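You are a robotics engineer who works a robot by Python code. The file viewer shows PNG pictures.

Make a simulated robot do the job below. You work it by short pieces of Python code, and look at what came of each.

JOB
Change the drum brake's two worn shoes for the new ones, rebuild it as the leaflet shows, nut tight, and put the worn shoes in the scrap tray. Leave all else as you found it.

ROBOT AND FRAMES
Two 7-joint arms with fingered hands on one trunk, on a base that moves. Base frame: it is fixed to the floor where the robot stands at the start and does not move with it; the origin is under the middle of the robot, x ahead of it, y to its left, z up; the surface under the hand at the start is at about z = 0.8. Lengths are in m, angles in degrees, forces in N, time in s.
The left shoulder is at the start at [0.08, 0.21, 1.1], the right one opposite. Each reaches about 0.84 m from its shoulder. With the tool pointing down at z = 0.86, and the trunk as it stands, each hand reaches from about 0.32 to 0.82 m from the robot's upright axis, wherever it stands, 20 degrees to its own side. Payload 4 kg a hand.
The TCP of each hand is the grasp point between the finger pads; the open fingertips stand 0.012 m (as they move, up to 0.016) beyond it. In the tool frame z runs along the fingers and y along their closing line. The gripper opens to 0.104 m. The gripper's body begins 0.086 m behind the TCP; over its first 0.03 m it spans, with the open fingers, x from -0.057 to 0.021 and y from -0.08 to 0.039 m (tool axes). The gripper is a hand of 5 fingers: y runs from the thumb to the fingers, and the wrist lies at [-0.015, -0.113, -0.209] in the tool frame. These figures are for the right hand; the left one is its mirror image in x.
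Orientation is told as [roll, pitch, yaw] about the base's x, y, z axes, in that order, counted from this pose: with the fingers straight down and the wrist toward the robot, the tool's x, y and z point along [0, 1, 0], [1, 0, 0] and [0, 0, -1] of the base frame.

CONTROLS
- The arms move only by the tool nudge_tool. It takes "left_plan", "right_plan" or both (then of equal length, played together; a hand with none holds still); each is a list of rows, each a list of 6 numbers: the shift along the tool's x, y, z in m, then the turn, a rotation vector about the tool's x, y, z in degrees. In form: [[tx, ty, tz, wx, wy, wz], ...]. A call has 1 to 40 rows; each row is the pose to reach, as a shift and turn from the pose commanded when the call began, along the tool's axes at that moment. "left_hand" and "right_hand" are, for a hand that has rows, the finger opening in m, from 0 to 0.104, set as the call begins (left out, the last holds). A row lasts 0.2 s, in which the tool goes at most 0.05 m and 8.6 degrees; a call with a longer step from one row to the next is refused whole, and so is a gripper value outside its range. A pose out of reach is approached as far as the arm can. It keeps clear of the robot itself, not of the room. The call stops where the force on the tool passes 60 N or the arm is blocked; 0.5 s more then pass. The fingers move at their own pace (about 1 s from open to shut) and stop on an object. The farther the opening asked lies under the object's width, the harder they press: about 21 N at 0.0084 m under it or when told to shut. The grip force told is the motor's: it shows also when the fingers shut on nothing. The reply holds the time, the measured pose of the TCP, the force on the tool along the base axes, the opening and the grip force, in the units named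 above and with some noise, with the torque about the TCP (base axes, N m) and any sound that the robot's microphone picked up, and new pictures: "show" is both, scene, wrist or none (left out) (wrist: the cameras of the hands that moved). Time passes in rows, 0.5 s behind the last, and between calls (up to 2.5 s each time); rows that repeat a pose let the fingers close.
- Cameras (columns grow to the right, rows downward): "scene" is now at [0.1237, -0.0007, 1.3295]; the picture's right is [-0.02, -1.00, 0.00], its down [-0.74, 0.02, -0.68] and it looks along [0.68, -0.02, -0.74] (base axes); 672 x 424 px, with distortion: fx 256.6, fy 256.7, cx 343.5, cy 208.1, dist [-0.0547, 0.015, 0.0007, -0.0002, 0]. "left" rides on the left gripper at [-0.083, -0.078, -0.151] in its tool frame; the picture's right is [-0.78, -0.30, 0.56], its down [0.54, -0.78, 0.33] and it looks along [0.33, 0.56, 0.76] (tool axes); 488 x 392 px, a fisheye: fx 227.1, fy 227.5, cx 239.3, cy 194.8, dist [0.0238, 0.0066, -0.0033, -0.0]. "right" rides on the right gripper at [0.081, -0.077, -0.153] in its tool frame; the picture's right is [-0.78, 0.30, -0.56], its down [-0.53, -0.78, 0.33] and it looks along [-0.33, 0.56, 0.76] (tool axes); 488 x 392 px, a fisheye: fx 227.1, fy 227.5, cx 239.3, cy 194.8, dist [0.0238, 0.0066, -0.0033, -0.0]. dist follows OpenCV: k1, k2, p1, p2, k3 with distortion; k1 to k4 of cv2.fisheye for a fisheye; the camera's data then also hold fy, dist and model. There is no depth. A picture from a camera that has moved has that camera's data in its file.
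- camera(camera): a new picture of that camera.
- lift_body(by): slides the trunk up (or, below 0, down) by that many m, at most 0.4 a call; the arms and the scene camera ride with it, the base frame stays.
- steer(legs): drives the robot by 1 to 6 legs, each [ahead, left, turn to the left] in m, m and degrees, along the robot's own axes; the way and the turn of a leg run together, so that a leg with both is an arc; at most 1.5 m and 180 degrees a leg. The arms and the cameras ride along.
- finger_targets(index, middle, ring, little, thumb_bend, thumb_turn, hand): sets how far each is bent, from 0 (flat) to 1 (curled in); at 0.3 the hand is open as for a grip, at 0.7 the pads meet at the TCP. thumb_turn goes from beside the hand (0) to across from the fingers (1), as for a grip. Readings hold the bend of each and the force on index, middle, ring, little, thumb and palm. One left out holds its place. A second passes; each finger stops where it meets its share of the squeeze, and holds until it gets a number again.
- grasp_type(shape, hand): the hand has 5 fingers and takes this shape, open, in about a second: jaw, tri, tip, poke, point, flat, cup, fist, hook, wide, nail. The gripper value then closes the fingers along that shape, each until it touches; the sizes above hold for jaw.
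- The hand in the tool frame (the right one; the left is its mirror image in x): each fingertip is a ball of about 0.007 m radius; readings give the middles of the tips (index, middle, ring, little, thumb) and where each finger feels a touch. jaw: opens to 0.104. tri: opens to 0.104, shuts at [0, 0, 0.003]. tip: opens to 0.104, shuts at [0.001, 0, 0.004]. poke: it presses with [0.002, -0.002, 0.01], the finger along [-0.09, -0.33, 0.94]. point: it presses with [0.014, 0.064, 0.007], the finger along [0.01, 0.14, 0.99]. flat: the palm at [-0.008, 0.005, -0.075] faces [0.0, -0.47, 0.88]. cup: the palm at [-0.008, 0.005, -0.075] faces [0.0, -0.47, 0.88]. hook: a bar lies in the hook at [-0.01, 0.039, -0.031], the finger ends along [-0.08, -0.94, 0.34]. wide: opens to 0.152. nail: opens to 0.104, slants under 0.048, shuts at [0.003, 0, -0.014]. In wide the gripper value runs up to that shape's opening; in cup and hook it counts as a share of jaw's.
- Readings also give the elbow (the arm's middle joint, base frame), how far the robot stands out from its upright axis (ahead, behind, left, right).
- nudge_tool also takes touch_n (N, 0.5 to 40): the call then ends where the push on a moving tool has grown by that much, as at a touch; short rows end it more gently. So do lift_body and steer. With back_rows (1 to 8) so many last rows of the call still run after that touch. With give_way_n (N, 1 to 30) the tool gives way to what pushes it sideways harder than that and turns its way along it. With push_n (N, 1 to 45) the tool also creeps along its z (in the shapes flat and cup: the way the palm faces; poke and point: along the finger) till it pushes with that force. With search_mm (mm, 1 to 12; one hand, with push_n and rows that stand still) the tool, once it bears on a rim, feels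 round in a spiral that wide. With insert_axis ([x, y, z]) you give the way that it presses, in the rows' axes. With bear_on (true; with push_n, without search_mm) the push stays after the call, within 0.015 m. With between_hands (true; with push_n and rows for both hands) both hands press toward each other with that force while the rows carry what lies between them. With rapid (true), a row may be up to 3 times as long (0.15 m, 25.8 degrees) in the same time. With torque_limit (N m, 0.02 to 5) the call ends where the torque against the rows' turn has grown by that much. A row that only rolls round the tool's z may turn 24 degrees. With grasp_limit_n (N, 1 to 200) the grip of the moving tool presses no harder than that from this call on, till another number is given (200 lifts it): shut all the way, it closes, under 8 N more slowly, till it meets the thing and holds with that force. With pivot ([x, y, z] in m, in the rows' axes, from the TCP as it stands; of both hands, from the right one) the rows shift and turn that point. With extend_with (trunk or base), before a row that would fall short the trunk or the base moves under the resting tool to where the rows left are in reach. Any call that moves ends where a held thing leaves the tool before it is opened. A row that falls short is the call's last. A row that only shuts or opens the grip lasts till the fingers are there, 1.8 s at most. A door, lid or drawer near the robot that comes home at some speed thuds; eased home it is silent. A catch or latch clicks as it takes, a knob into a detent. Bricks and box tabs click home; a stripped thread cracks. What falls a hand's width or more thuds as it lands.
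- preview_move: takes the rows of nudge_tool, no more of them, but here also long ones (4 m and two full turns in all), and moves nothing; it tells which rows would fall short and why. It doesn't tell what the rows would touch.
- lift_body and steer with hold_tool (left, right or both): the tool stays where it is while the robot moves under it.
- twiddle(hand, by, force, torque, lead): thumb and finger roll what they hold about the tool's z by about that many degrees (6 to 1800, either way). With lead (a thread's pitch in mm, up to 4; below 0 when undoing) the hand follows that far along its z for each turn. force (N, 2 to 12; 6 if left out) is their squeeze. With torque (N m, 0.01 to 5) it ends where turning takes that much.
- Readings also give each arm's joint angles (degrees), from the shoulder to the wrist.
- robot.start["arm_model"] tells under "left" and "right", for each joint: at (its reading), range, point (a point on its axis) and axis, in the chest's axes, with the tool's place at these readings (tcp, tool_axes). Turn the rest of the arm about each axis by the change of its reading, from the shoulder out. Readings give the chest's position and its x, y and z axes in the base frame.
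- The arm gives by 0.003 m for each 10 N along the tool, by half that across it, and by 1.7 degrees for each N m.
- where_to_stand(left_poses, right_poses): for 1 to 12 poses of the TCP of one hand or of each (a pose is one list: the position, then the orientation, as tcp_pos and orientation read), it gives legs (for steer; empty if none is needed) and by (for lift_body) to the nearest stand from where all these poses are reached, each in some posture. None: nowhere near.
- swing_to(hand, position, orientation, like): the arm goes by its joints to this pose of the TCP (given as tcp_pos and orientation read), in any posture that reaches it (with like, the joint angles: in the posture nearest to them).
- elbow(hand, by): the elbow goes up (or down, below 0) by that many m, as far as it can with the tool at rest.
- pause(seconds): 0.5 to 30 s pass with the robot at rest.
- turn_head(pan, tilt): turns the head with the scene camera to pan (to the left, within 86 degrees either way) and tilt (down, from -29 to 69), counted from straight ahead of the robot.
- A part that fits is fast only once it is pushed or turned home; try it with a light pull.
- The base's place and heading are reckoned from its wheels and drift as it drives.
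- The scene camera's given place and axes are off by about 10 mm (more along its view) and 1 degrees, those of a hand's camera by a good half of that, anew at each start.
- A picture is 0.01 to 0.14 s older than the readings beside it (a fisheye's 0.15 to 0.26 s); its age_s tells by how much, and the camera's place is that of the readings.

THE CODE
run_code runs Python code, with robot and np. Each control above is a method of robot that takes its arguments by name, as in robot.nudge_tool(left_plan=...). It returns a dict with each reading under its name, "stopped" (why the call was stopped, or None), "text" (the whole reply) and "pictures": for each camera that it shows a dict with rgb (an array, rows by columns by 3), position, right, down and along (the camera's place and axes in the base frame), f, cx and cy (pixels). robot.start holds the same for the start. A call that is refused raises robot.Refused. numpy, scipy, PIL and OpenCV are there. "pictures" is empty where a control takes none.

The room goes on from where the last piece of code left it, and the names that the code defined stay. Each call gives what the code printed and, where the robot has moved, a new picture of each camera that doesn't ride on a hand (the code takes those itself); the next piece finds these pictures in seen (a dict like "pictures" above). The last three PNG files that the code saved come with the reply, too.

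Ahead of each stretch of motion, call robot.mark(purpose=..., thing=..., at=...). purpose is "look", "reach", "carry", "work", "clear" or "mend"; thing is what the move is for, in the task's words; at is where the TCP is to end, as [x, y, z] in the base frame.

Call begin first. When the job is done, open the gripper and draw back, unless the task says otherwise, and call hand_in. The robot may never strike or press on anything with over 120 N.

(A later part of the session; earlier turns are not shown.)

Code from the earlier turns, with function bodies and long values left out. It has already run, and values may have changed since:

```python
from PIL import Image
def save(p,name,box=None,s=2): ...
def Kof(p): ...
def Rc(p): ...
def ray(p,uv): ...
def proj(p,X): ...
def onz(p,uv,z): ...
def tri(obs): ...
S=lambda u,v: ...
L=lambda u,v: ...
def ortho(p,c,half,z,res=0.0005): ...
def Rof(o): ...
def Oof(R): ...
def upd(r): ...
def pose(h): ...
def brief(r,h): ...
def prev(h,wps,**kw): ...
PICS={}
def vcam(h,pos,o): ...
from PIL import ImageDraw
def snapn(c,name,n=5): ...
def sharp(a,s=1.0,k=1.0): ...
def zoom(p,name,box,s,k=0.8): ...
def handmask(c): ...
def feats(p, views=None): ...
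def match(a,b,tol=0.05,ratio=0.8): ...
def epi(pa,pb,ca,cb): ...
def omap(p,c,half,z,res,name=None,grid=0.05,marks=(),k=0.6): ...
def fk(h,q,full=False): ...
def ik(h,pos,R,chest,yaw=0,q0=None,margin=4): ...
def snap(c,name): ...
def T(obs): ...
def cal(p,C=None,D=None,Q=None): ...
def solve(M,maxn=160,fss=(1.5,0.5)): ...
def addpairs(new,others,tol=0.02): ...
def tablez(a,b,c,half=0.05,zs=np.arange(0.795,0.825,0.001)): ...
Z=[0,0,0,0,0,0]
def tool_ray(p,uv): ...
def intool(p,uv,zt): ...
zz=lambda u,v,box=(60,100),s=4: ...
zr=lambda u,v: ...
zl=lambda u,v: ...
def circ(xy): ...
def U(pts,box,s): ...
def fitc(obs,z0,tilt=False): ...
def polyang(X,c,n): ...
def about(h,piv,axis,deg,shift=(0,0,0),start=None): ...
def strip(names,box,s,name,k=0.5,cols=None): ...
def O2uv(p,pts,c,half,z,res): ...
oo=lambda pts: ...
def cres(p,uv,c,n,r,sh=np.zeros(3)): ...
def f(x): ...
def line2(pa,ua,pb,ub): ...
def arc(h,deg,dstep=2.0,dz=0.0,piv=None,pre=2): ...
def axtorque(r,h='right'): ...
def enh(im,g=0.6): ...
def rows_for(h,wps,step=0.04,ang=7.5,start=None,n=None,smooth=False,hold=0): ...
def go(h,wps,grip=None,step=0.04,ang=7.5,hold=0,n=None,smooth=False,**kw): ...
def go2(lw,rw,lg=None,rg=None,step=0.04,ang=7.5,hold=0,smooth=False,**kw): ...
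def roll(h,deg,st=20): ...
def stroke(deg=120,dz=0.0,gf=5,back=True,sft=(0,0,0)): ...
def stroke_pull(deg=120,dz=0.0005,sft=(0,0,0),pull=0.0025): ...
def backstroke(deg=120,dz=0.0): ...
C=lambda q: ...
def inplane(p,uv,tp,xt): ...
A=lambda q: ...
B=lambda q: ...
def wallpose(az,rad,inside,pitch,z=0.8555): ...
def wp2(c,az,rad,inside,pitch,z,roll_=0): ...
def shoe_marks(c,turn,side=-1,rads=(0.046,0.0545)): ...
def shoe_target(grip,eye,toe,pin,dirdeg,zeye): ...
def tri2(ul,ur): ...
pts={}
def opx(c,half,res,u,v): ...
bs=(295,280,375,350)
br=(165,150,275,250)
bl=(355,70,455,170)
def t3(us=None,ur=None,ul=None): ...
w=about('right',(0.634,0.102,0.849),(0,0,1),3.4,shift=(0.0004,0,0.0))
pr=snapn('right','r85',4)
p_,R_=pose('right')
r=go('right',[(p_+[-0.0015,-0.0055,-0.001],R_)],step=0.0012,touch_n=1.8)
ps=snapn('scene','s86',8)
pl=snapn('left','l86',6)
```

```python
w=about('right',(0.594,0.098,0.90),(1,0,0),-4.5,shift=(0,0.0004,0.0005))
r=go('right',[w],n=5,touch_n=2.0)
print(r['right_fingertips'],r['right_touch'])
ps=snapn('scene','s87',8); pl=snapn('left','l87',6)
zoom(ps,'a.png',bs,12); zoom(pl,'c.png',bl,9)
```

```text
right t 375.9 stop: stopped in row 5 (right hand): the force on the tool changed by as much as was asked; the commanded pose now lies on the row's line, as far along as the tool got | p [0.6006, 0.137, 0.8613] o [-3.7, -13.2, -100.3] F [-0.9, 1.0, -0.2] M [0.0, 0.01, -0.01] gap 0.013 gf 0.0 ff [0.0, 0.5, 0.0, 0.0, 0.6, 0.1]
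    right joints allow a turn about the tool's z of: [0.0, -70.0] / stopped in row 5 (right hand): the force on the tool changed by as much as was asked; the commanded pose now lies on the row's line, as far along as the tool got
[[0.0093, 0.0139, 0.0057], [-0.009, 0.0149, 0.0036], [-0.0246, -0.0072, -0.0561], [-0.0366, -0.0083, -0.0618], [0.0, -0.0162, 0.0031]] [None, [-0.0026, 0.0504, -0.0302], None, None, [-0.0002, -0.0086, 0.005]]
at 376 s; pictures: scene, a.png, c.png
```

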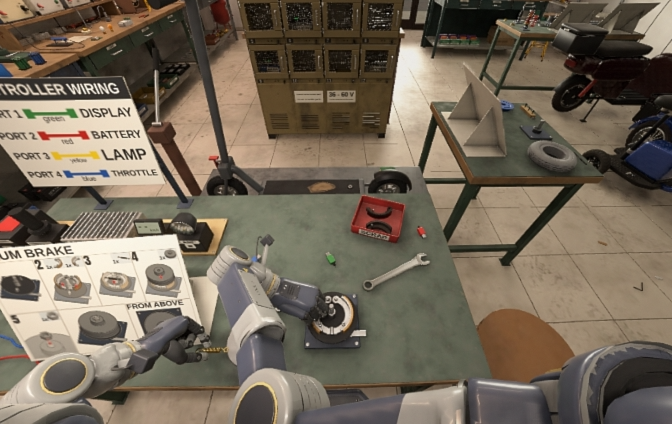

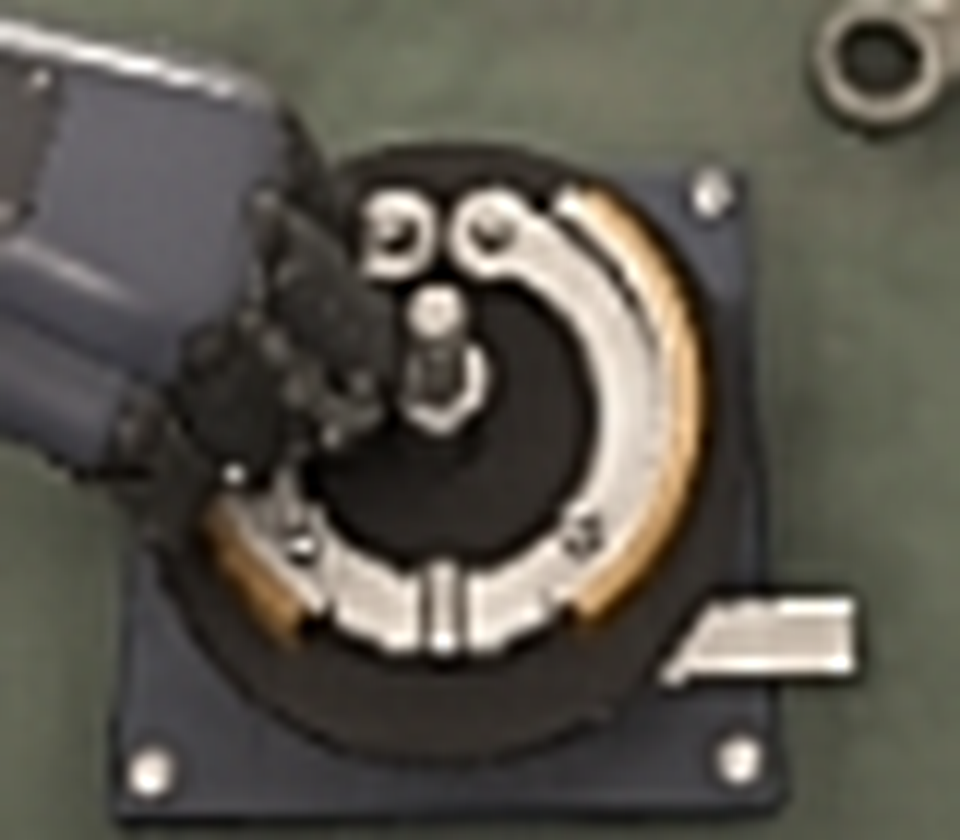

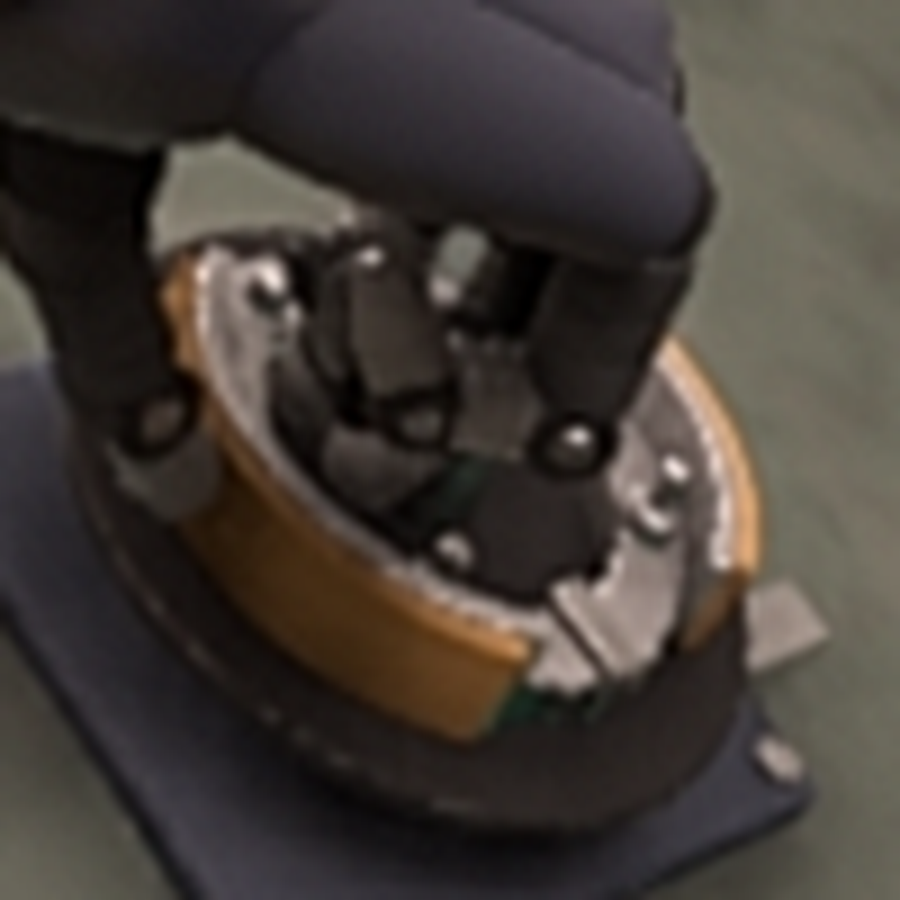

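```python
p_,R_=pose('right')
RW=(np.array([0.69,-0.125,0.92]),Rof((0,-10,55)))
wps=[(p_+[0,0.003,0.004],R_),(p_+[0,0.005,0.025],R_),(p_+[0,0.003,0.065],Rof((-2,-10,-95))),((0.62,0.06,0.955),Rof((0,-6,-50))),((0.66,-0.06,0.945),Rof((0,-6,10))),RW]
rr=prev('right',wps,step=0.03,ang=8)
if rr['text'].startswith('every row'):
    robot.mark(purpose='clear',thing='new shoe (left)',at=[float(x) for x in RW[0]])
    r=go('right',wps,step=0.03,ang=7,smooth=True)
    print(r['right_joint angles'],r['right_elbow'])
    pr=snapn('right','r88',4); ps=snapn('scene','s88',8); pl=snapn('left','l88',6)
    save(pr,'a.png',None,2); zoom(ps,'b.png',bs,12); zoom(pl,'c.png',(215,200,325,270),9)
```

```text
every row is in reach
right fingertips at the last pose, as now bent (base frame): [[0.691, -0.108, 0.916], [0.706, -0.118, 0.918], [0.701, -0.153, 0.973], [0.709, -0.161, 0.979], [0.681, -0.138, 0.913]]
right t 382.7 stop: None | p [0.6896, -0.1255, 0.9189] o [0.0, -10.2, 55.1] F [-0.6, 0.8, 0.0] M [0.02, 0.01, 0.02] gap 0.0149 gf 0.1 ff [0.0, 0.0, 0.0, 0.1, 0.0, 0.0]
    right joints allow a turn about the tool's z of: [130.0, -160.0]
[55.6, 15.1, -34.7, 99.1, 53.9, -93.1, -63.7] [0.3577, -0.1715, 0.9771]
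at 383 s; pictures: scene, a.png, b.png, c.png
```

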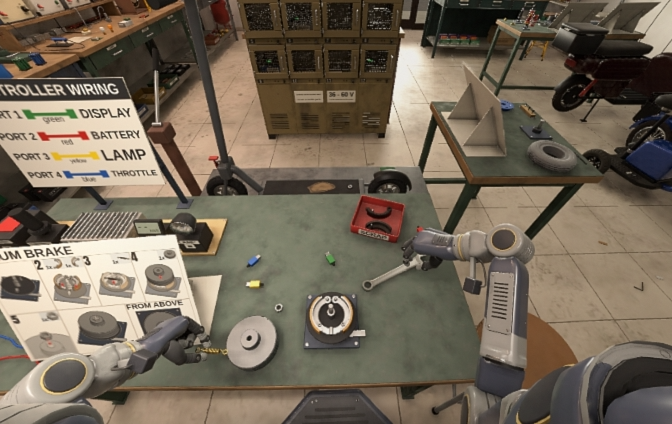

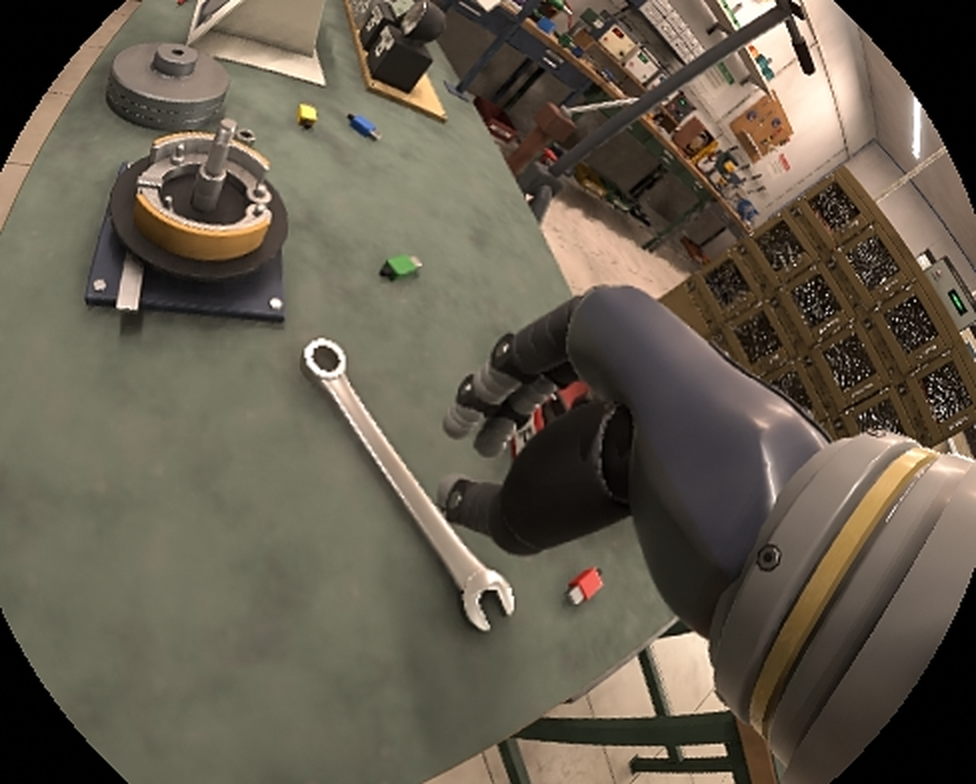

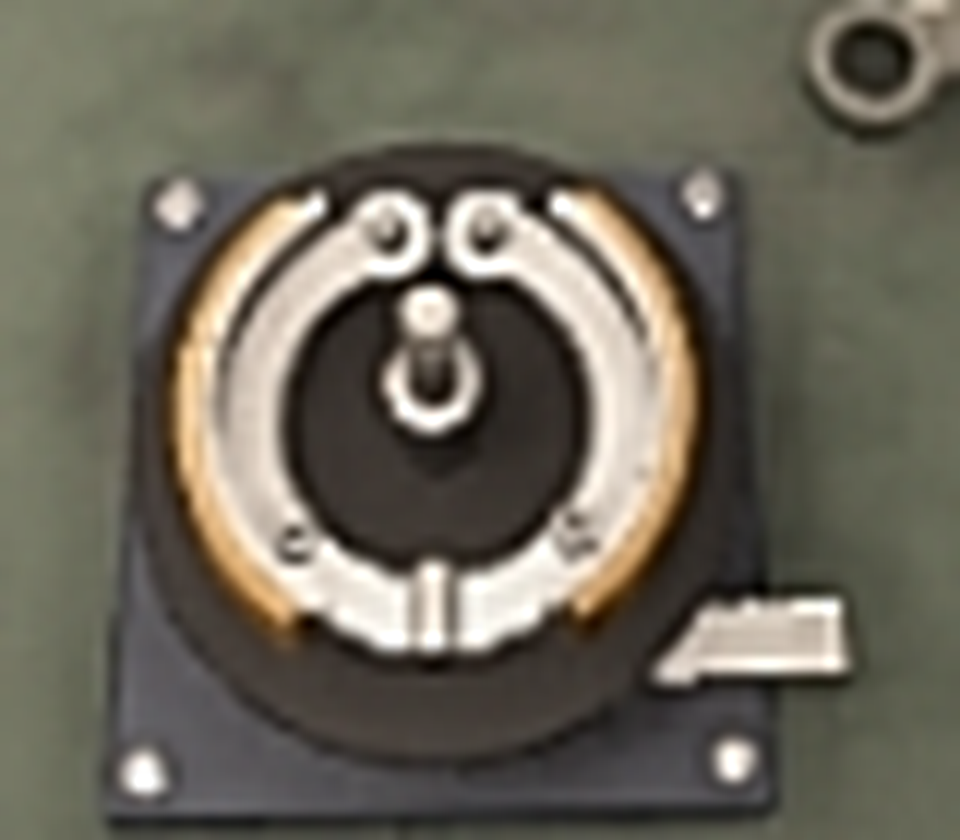

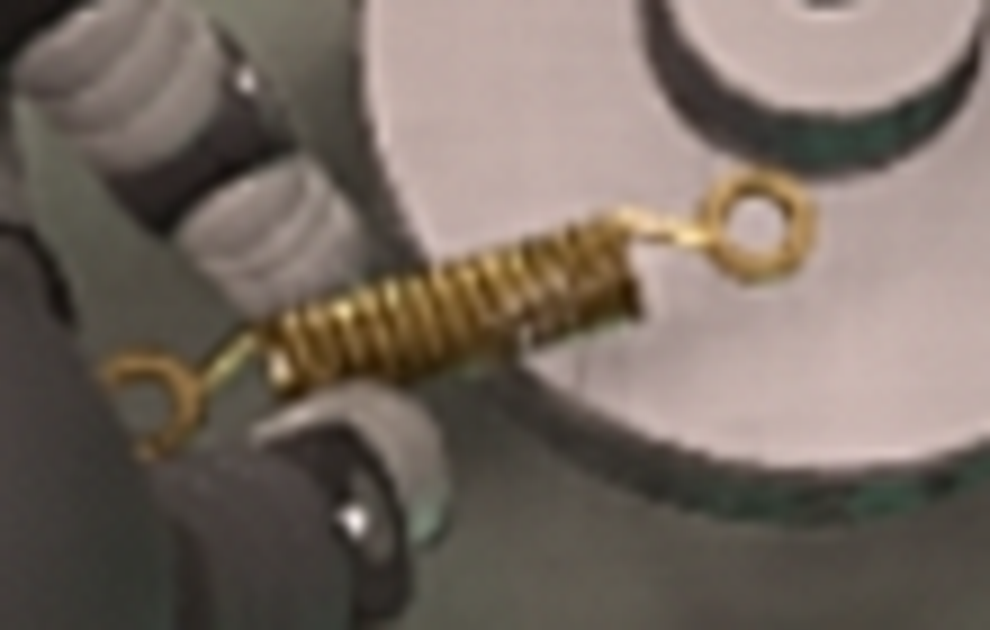

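```python
ks=[k for k in PICS if k.startswith('l')]; print(ks[-30:])
for k in ks[-24:]:
    print(k,np.round(PICS[k]['position'],3))
```

```text
['left49', 'left50', 'left51', 'left52', 'left53', 'left54', 'left55', 'left56', 'left57', 'left59', 'l62', 'l63', 'l65', 'l68', 'l69', 'l70', 'l71', 'l72', 'l73', 'l74', 'l75', 'l80', 'l81', 'l82', 'l83', 'l84', 'l85', 'l86', 'l87', 'l88']
left55 [0.45  0.343 1.084]
left56 [0.45  0.343 1.084]
left57 [0.45  0.343 1.084]
left59 [0.45  0.344 1.084]
l62 [0.451 0.343 1.084]
l63 [0.45  0.343 1.085]
l65 [0.45  0.343 1.085]
l68 [0.45  0.343 1.085]
l69 [0.45  0.343 1.085]
l70 [0.45  0.343 1.085]
l71 [0.45  0.343 1.085]
l72 [0.45  0.343 1.085]
l73 [0.45  0.343 1.085]
l74 [0.45  0.343 1.085]
l75 [0.45  0.343 1.085]
l80 [0.45  0.343 1.085]
l81 [0.45  0.343 1.085]
l82 [0.45  0.343 1.085]
l83 [0.45  0.343 1.085]
l84 [0.45  0.343 1.085]
l85 [0.45  0.343 1.085]
l86 [0.45  0.343 1.085]
l87 [0.45  0.343 1.085]
l88 [0.45  0.344 1.086]
at 383 s; pictures: none, as the robot has not moved
```

```python
sel=['left49','left50','left51','left52','left53','left54','l62','l88']
bx=(215,195,325,275)
W=Image.new('RGB',(110*4*3,80*4*3))
for i,k in enumerate(sel):
    print(k,np.round(PICS[k]['position'],4))
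    im=Image.fromarray(sharp(PICS[k]['rgb'],1.0,0.6)).crop(bx).resize((440,320),Image.LANCZOS); ImageDraw.Draw(im).text((5,5),k,fill='cyan'); W.paste(im,((i%3)*440,(i//3)*320))
W.save('a.png')
zoom(PICS['s88'],'b.png',(160,315,250,380),10)
```

```text
left49 [0.4967 0.1244 1.0714]
left50 [0.4948 0.1008 1.0542]
left51 [0.4902 0.0839 1.0291]
left52 [0.5134 0.0879 1.0352]
left53 [0.5138 0.0884 1.0389]
left54 [0.5015 0.0917 1.0768]
l62 [0.4507 0.3433 1.084 ]
l88 [0.4501 0.3435 1.0855]
at 383 s; pictures: a.png, b.png
```

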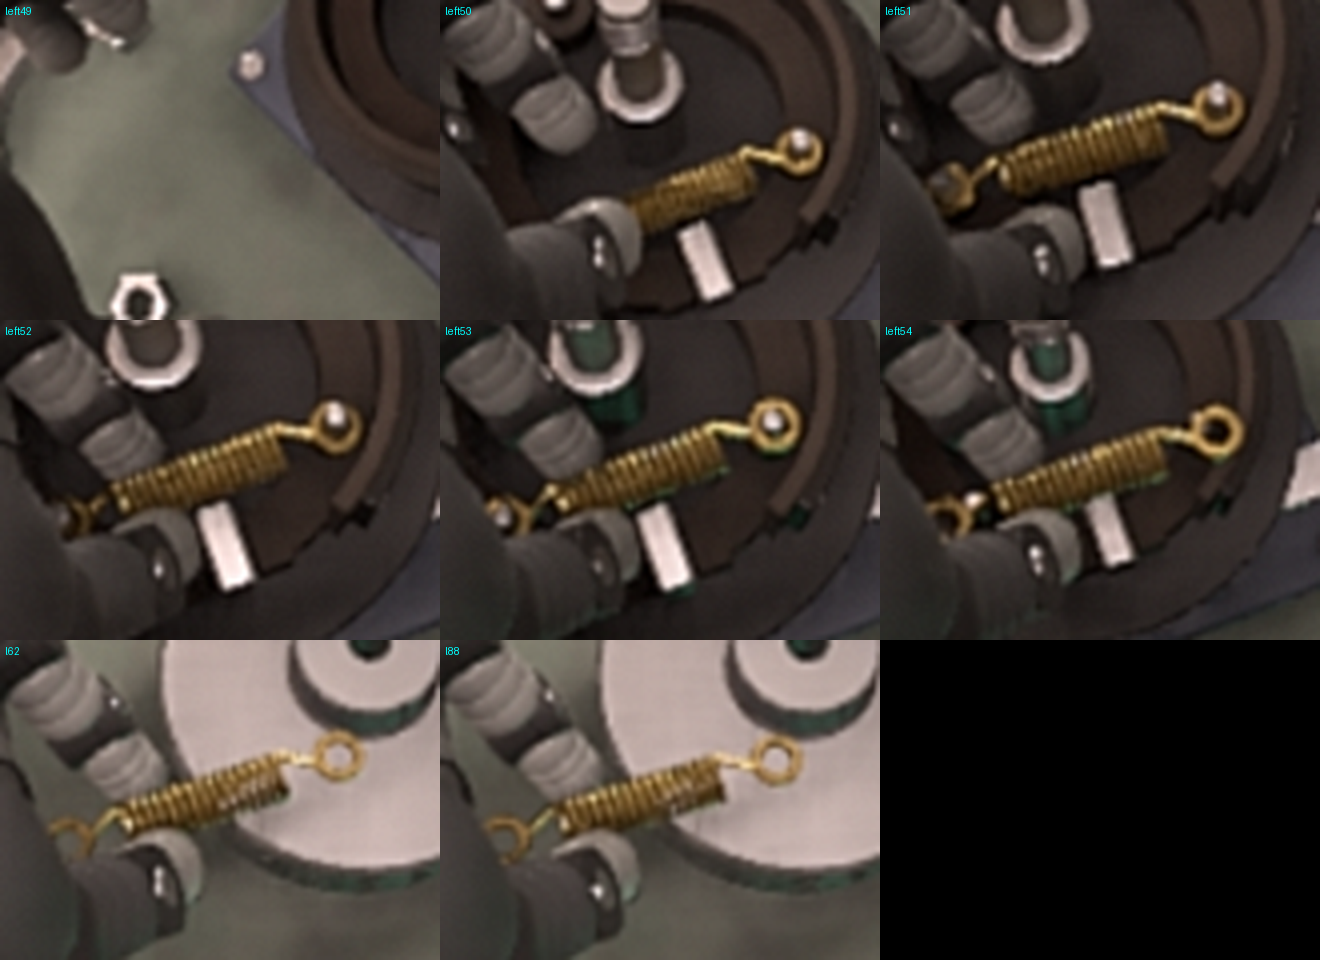

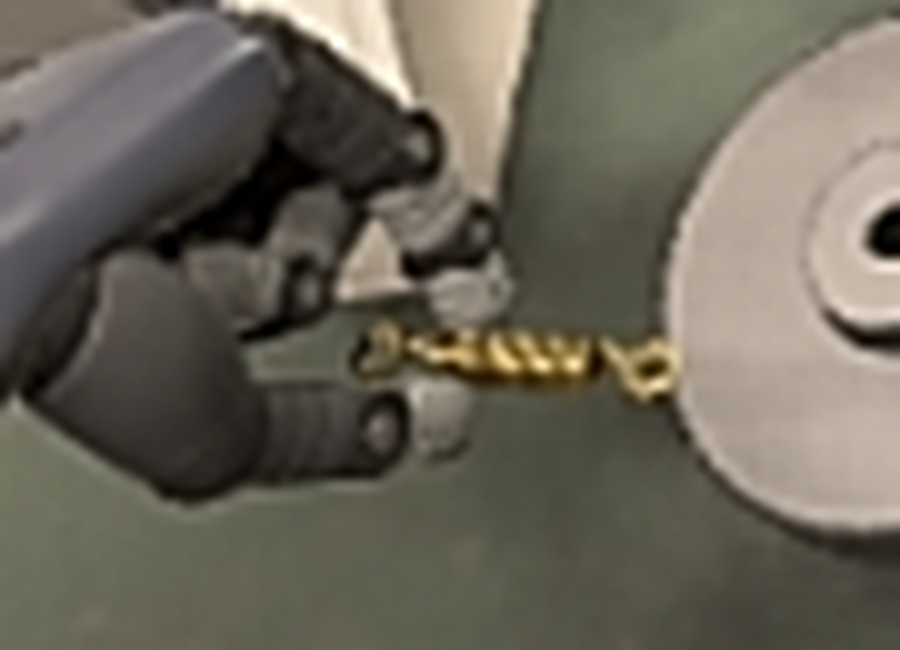

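```python
pl=PICS['l88']; ps=PICS['s88']
oR=T([(pl,U((757,224),(215,200),9)),(ps,U((652,375),(160,315),10))]); oL=T([(pl,U((150,403),(215,200),9)),(ps,U((382,347),(160,315),10))]); print(oR,oL,np.linalg.norm(oR[0]-oL[0]))
p_,R_=pose('left'); print('rel TCP',oR[0]-p_,oL[0]-p_)
S0=np.array([0.5697,0.1062,0.8572]); RS=Rof((-23.3,7.2,1.0))
print('orig rel',np.array([0.5676,0.0637,0.851])-S0,np.array([0.5683,0.1218,0.851])-S0)
robot.mark(purpose='carry',thing='spring',at=[float(x) for x in S0])
r=go('left',[((0.535,0.22,0.915),RS),(S0+[-0.012,0.008,0.047],RS),(S0+[-0.002,0,0.022],RS),(S0+[0,0,0.015],RS)],step=0.025,smooth=True,hold=1)
print(r['left_fingertips'],r['left_touch'])
pr=snapn('right','r89',4); ps=snapn('scene','s89',8); pl=snapn('left','l89',6)
bl=(215,195,325,275); br=(45,45,155,135)
zoom(pl,'a.png',bl,9); zoom(ps,'b.png',bs,12); zoom(pr,'c.png',br,9)
```

```text
(array([0.5014, 0.3173, 0.8989]), [array([0.1, 0.1]), array([ 0. , -0.1])]) (array([0.5054, 0.3747, 0.9037]), [array([-0.5, -1.2]), array([-0.1,  0.6])]) 0.05773191435111991
rel TCP [-0.0037 -0.0426 -0.0062] [ 0.0003  0.0148 -0.0014]
orig rel [-0.0021 -0.0425 -0.0062] [-0.0014  0.0156 -0.0062]
left t 386.2 stop: None | p [0.571, 0.1071, 0.8739] o [-23.2, 7.3, 1.0] F [0.3, 0.3, -0.4] M [0.0, 0.03, 0.01] gap 0.0091 gf 4.0 ff [2.9, 0.0, 0.0, 0.0, 2.8, 0.1]
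    left joints allow a turn about the tool's z of: [130.0, -60.0]
[[-0.0005, 0.0104, 0.004], [0.0096, -0.0035, -0.054], [0.0256, -0.006, -0.0616], [0.037, -0.0057, -0.0683], [-0.0004, -0.0117, 0.0033]] [[-0.0011, 0.0044, 0.0037], None, None, None, [-0.0005, -0.0063, 0.0037]]
at 386 s; pictures: scene, a.png, b.png, c.png
```

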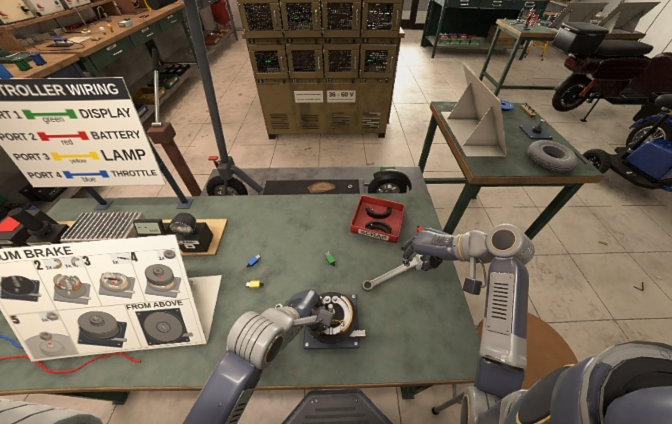

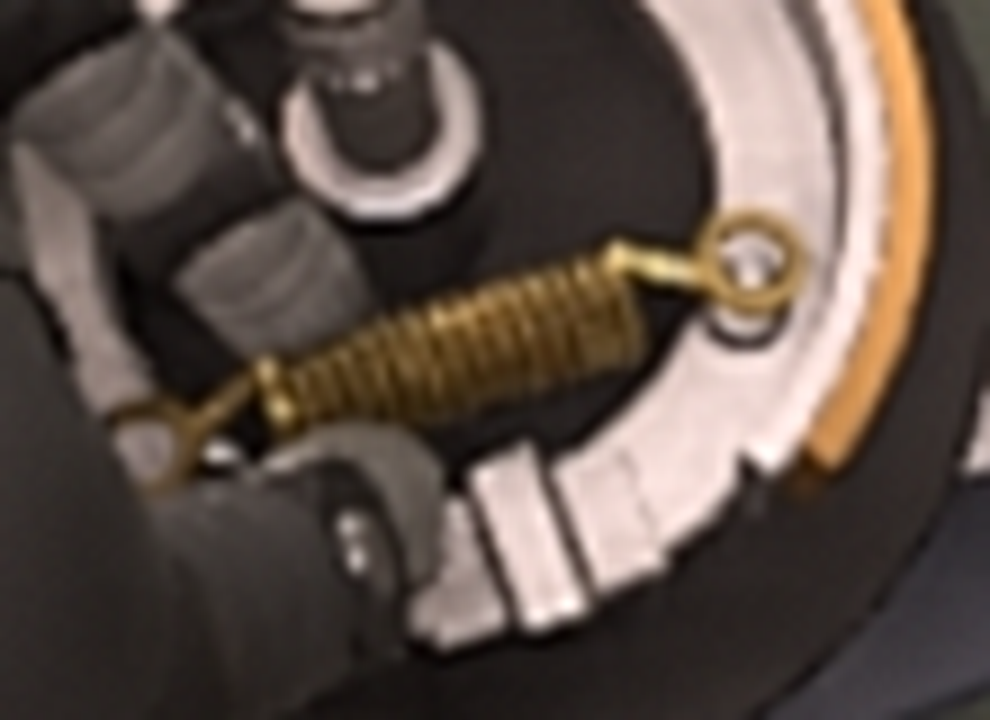

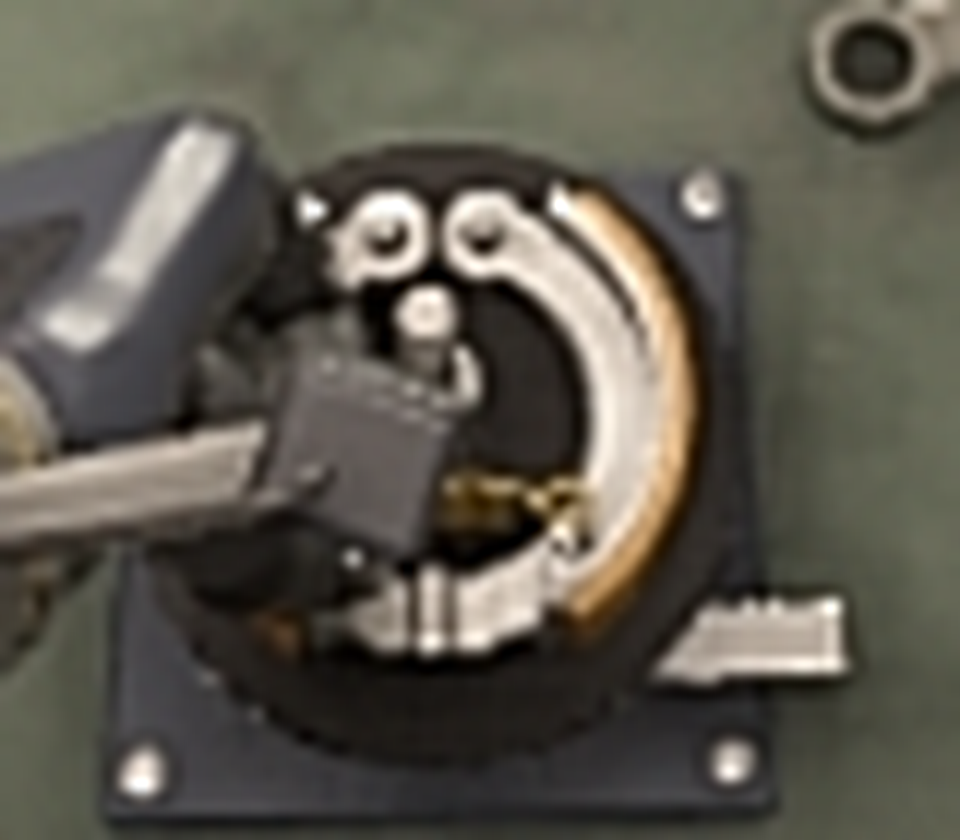

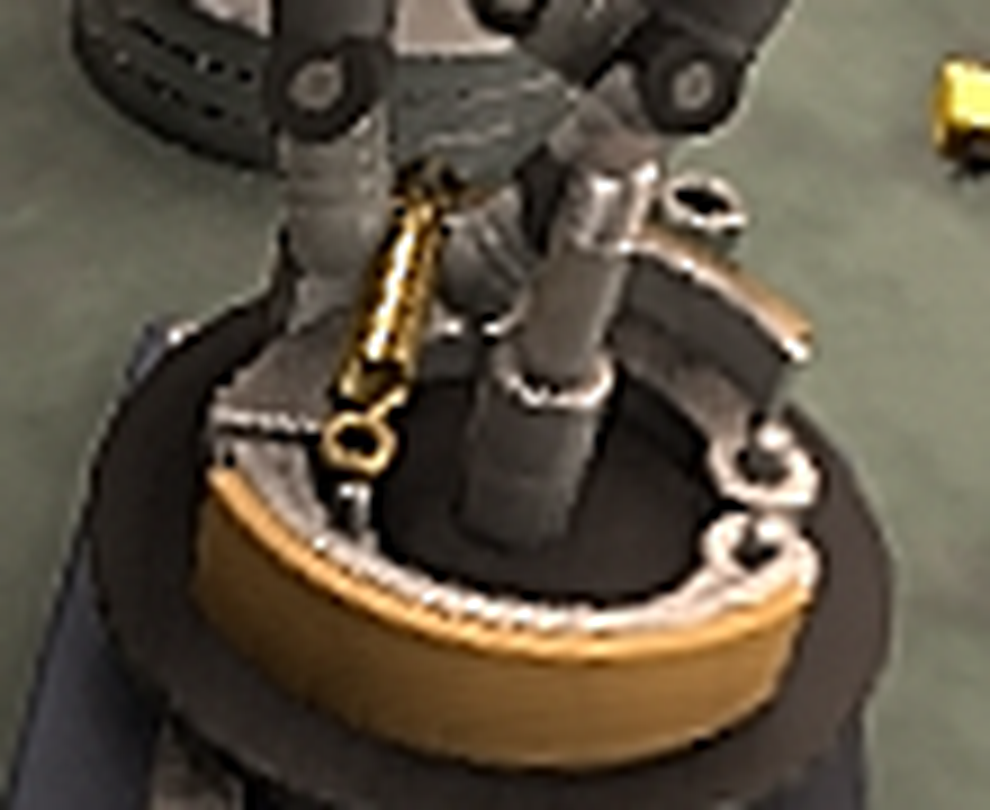

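```python
def t3(us=None,ur=None,ul=None,sr=9,sl=9):
    ob=[]
    if us: ob.append((ps,U(us,bs,12)))
    if ur: ob.append((pr,U(ur,br,sr)))
    if ul: ob.append((pl,U(ul,bl,sl)))
    return T(ob)
for n,a in [('sR',dict(ul=(752,265),ur=(360,441))),('postA',dict(ul=(752,268),ur=(354,490))),('sL',dict(ul=(148,447),ur=(428,183))),('collar',dict(ul=(383,128),ur=(553,368)))]:
    o=t3(**a); pts[n]=o[0]; print(n,o)
print('postB',onz(cal(pl),U((222,455),bl,9),pts['postA'][2]))
d=ray(cal(pl),U((148,447),bl,9)); o=np.array(cal(pl)['position'])
for z in (0.866,0.868,0.870,0.872,0.874):
    q=onz(cal(pl),U((148,447),bl,9),z); print(z,q,np.linalg.norm(q-pts['sR']), (np.array(proj(cal(pr),q))-br[:2]+.5)*9-.5)
```

```text
sR (array([0.5665, 0.064 , 0.8671]), [array([ 0.1, -0. ]), array([0.1, 0.1])])
postA (array([0.5676, 0.0627, 0.8598]), [array([ 0.5, -0.1]), array([0.4, 0.6])])
sL (array([0.5684, 0.1205, 0.8724]), [array([ 0.4, -0.1]), array([0.4, 0.7])])
collar (array([0.5926, 0.0909, 0.8647]), [array([ 0.2, -0. ]), array([0.1, 0.2])])
postB [0.5693 0.1159 0.8598]
0.866 [0.5707 0.1215 0.866 ] 0.057746675146752205 [437.7828 216.523 ]
0.868 [0.5702 0.1213 0.868 ] 0.05743543905288714 [437.2188 206.0769]
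0.87 [0.5696 0.121  0.87  ] 0.05719902702499893 [436.6688 195.5436]
0.872 [0.5691 0.1207 0.872 ] 0.057038369460657504 [436.1333 184.9224]
0.874 [0.5685 0.1204 0.874 ] 0.056954107433701724 [435.6127 174.2125]
at 386 s; pictures: none, as the robot has not moved
```

```python
zoom(PICS['r88'],'a.png',(55,55,145,125),11)
zoom(PICS['l87'],'b.png',(385,105,445,150),16)
for z in (0.847,0.852,0.857):
    print(z,onz(cal(PICS['s88']),U((295,543),bs,12),z),onz(cal(PICS['s88']),U((574,536),bs,12),z))
print('l87 postB',onz(cal(PICS['l87']),U((452,550),(355,70),9),0.858),'postA',onz(cal(PICS['l87']),U((677,468),(355,70),9),0.858))
for q in [(0.5683,0.120,0.8598),(0.5683,0.120,0.848)]:
    print((np.array(proj(cal(pl),np.array(q)))-bl[:2]+.5)*9-.5)
zoom(pl,'c.png',(220,228,260,260),24)
```

```text
0.847 [0.5693 0.121  0.847 ] [0.5688 0.0639 0.847 ]
0.852 [0.5677 0.1206 0.852 ] [0.5672 0.0639 0.852 ]
0.857 [0.5661 0.1203 0.857 ] [0.5657 0.064  0.857 ]
l87 postB [0.5704 0.1177 0.858 ] postA [0.5705 0.0597 0.858 ]
[184.304  478.8107]
[206.7907 501.3625]
at 386 s; pictures: a.png, b.png, c.png
```

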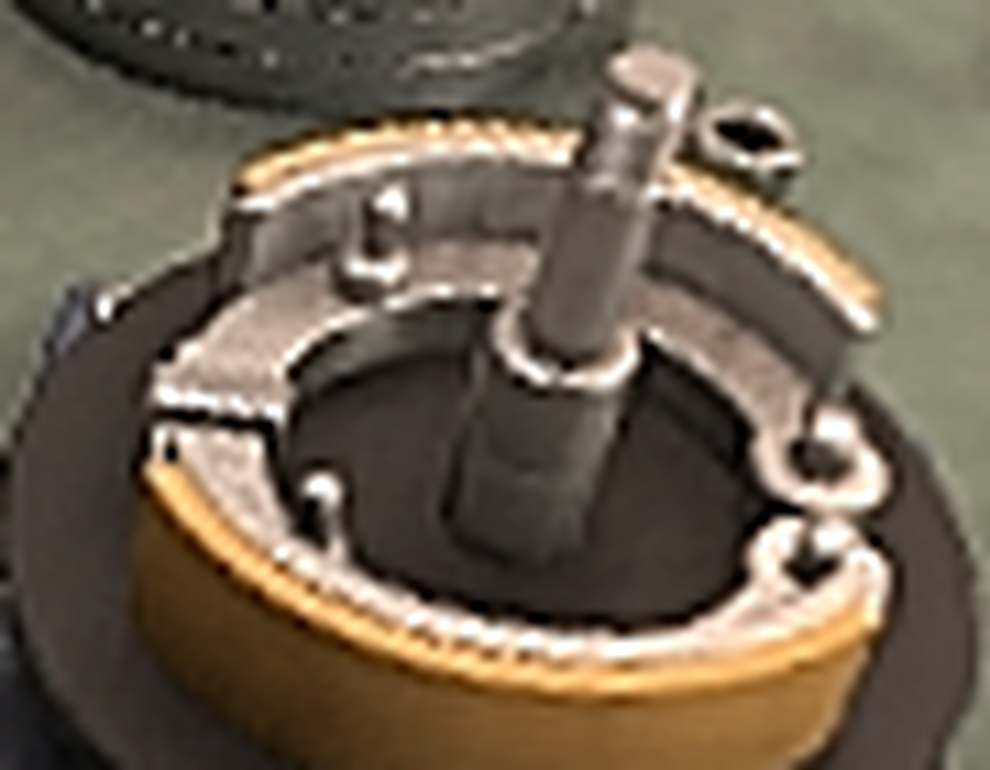

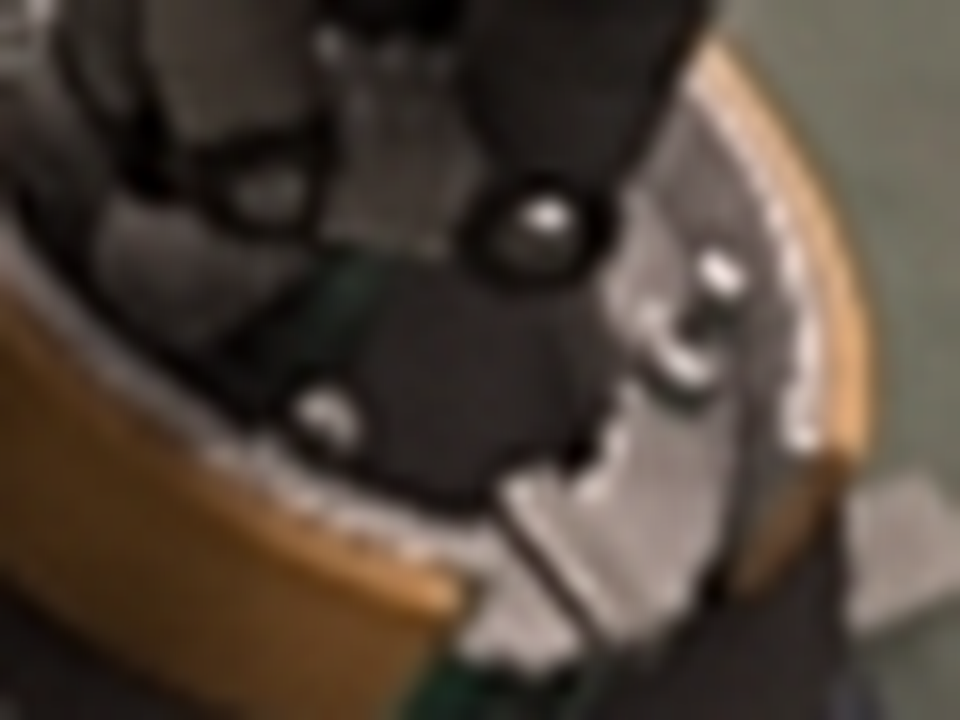

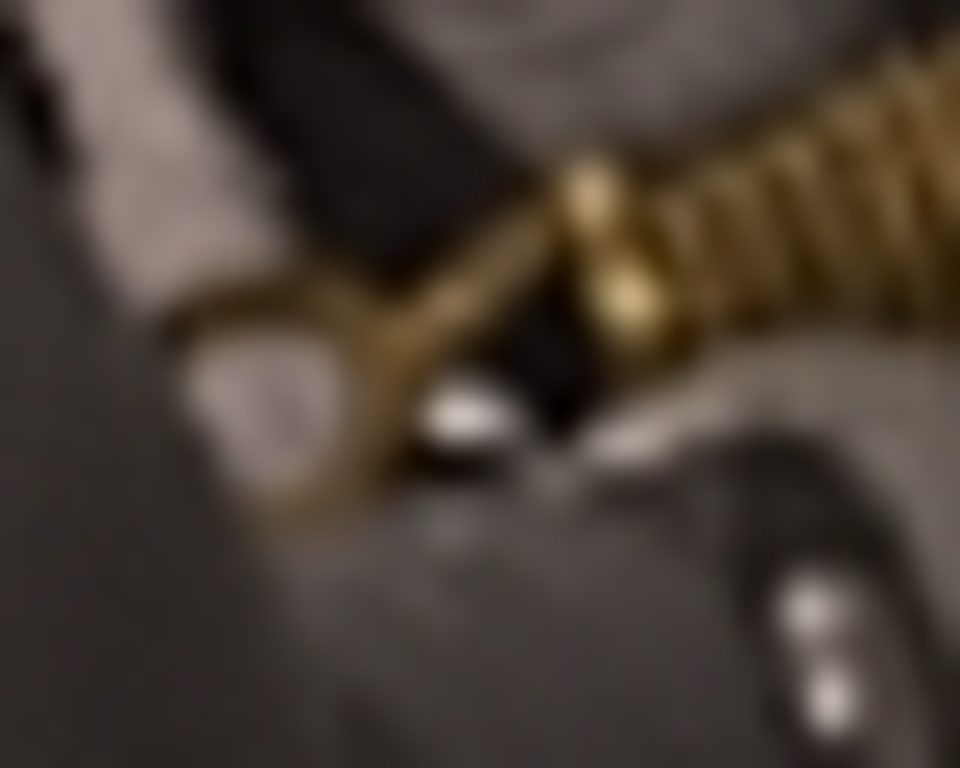

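```python
cen=(pts['sR']+pts['sL'])/2
w=about('left',cen,(0,0,1),1.5); w=about('left',cen,(1,0,0),-2.0,shift=(0.0003,-0.0008,-0.003),start=w)
r=go('left',[w,(w[0]+[0,0,-0.006],w[1])],step=0.002,touch_n=2.5,hold=1)
print(r['left_fingertips'],r['left_touch'])
pr=snapn('right','r90',4); pl=snapn('left','l90',6)
zoom(pl,'a.png',bl,9); zoom(pr,'c.png',br,9)
```

```text
left t 387.5 stop: None | p [0.5695, 0.1061, 0.8617] o [-24.8, 7.4, 1.9] F [0.8, -0.7, -0.7] M [0.03, 0.0, 0.0] gap 0.009 gf 3.7 ff [3.0, 0.0, 0.0, 0.0, 2.8, 0.0]
    left joints allow a turn about the tool's z of: [250.0, -70.0]
[[-0.0005, 0.0104, 0.004], [0.0096, -0.0035, -0.054], [0.0256, -0.006, -0.0616], [0.037, -0.0057, -0.0683], [-0.0004, -0.0117, 0.0033]] [[-0.0005, 0.0046, 0.0045], None, None, None, [-0.0007, -0.0063, 0.0026]]
at 388 s; pictures: scene, a.png, c.png
```

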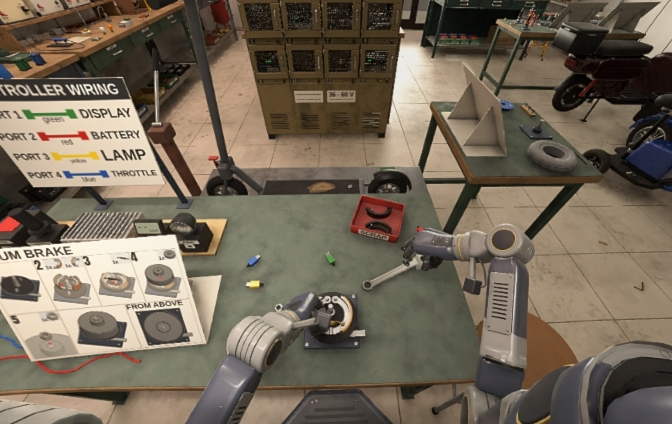

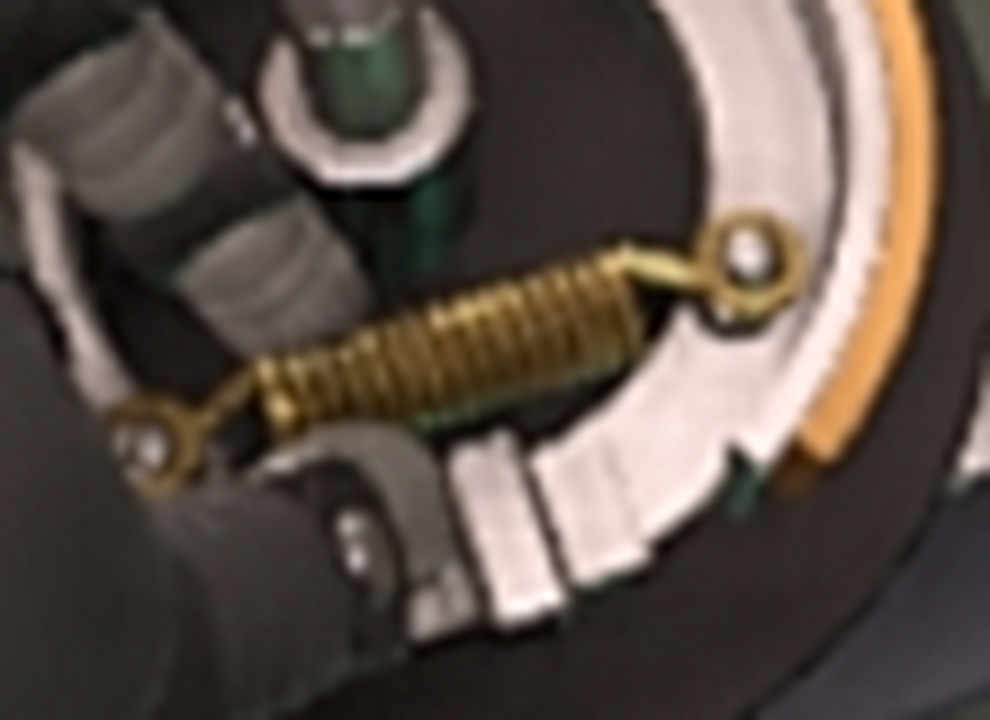

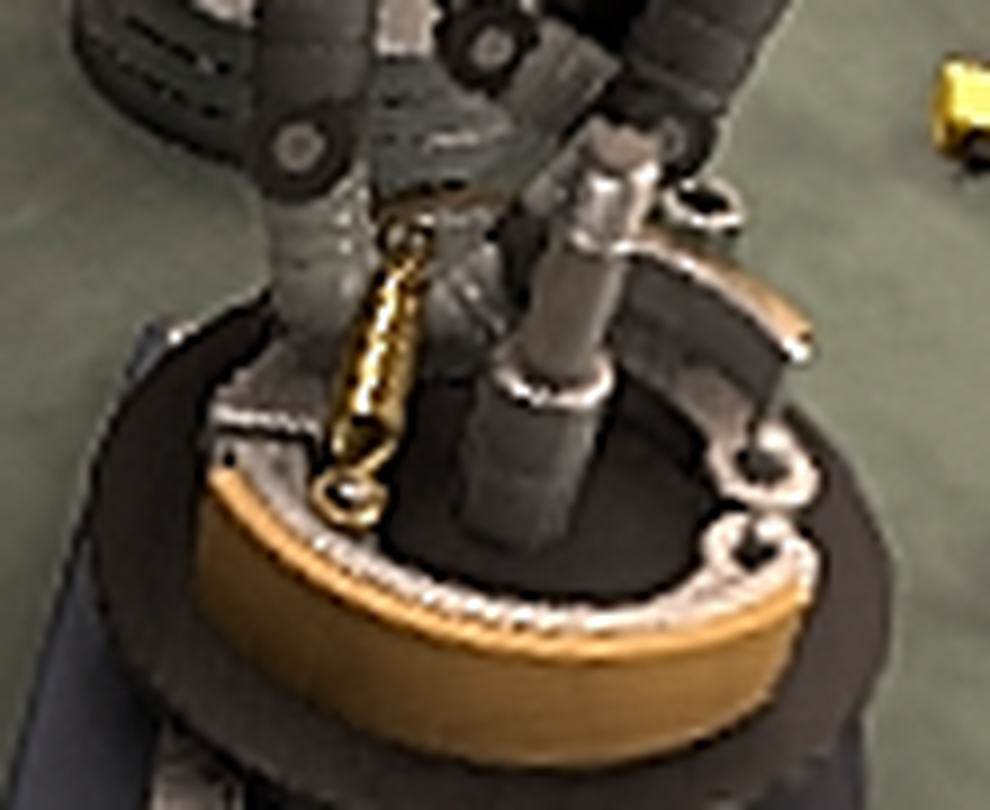

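```python
p_,R_=pose('left')
r=go('left',[(p_+[0,0,-0.0065],R_)],step=0.002,touch_n=2.5,hold=1)
print(r['left_fingertips'],r['left_touch'])
pr=snapn('right','r91',4); pl=snapn('left','l91',6)
zoom(pl,'a.png',bl,9); zoom(pr,'c.png',br,9)
```

```text
left t 388.7 stop: None | p [0.5704, 0.1055, 0.8566] o [-24.8, 7.4, 1.9] F [-0.3, -0.2, -0.1] M [0.01, -0.04, -0.01] gap 0.009 gf 3.1 ff [3.0, 0.0, 0.0, 0.1, 3.2, 0.0]
    left joints allow a turn about the tool's z of: [250.0, -70.0]
[[-0.0005, 0.0104, 0.004], [0.0096, -0.0035, -0.054], [0.0256, -0.006, -0.0616], [0.037, -0.0057, -0.0683], [-0.0003, -0.0125, 0.0031]] [[-0.0018, 0.0048, 0.0038], None, None, None, [0.0, -0.0072, 0.0022]]
at 389 s; pictures: scene, a.png, c.png
```

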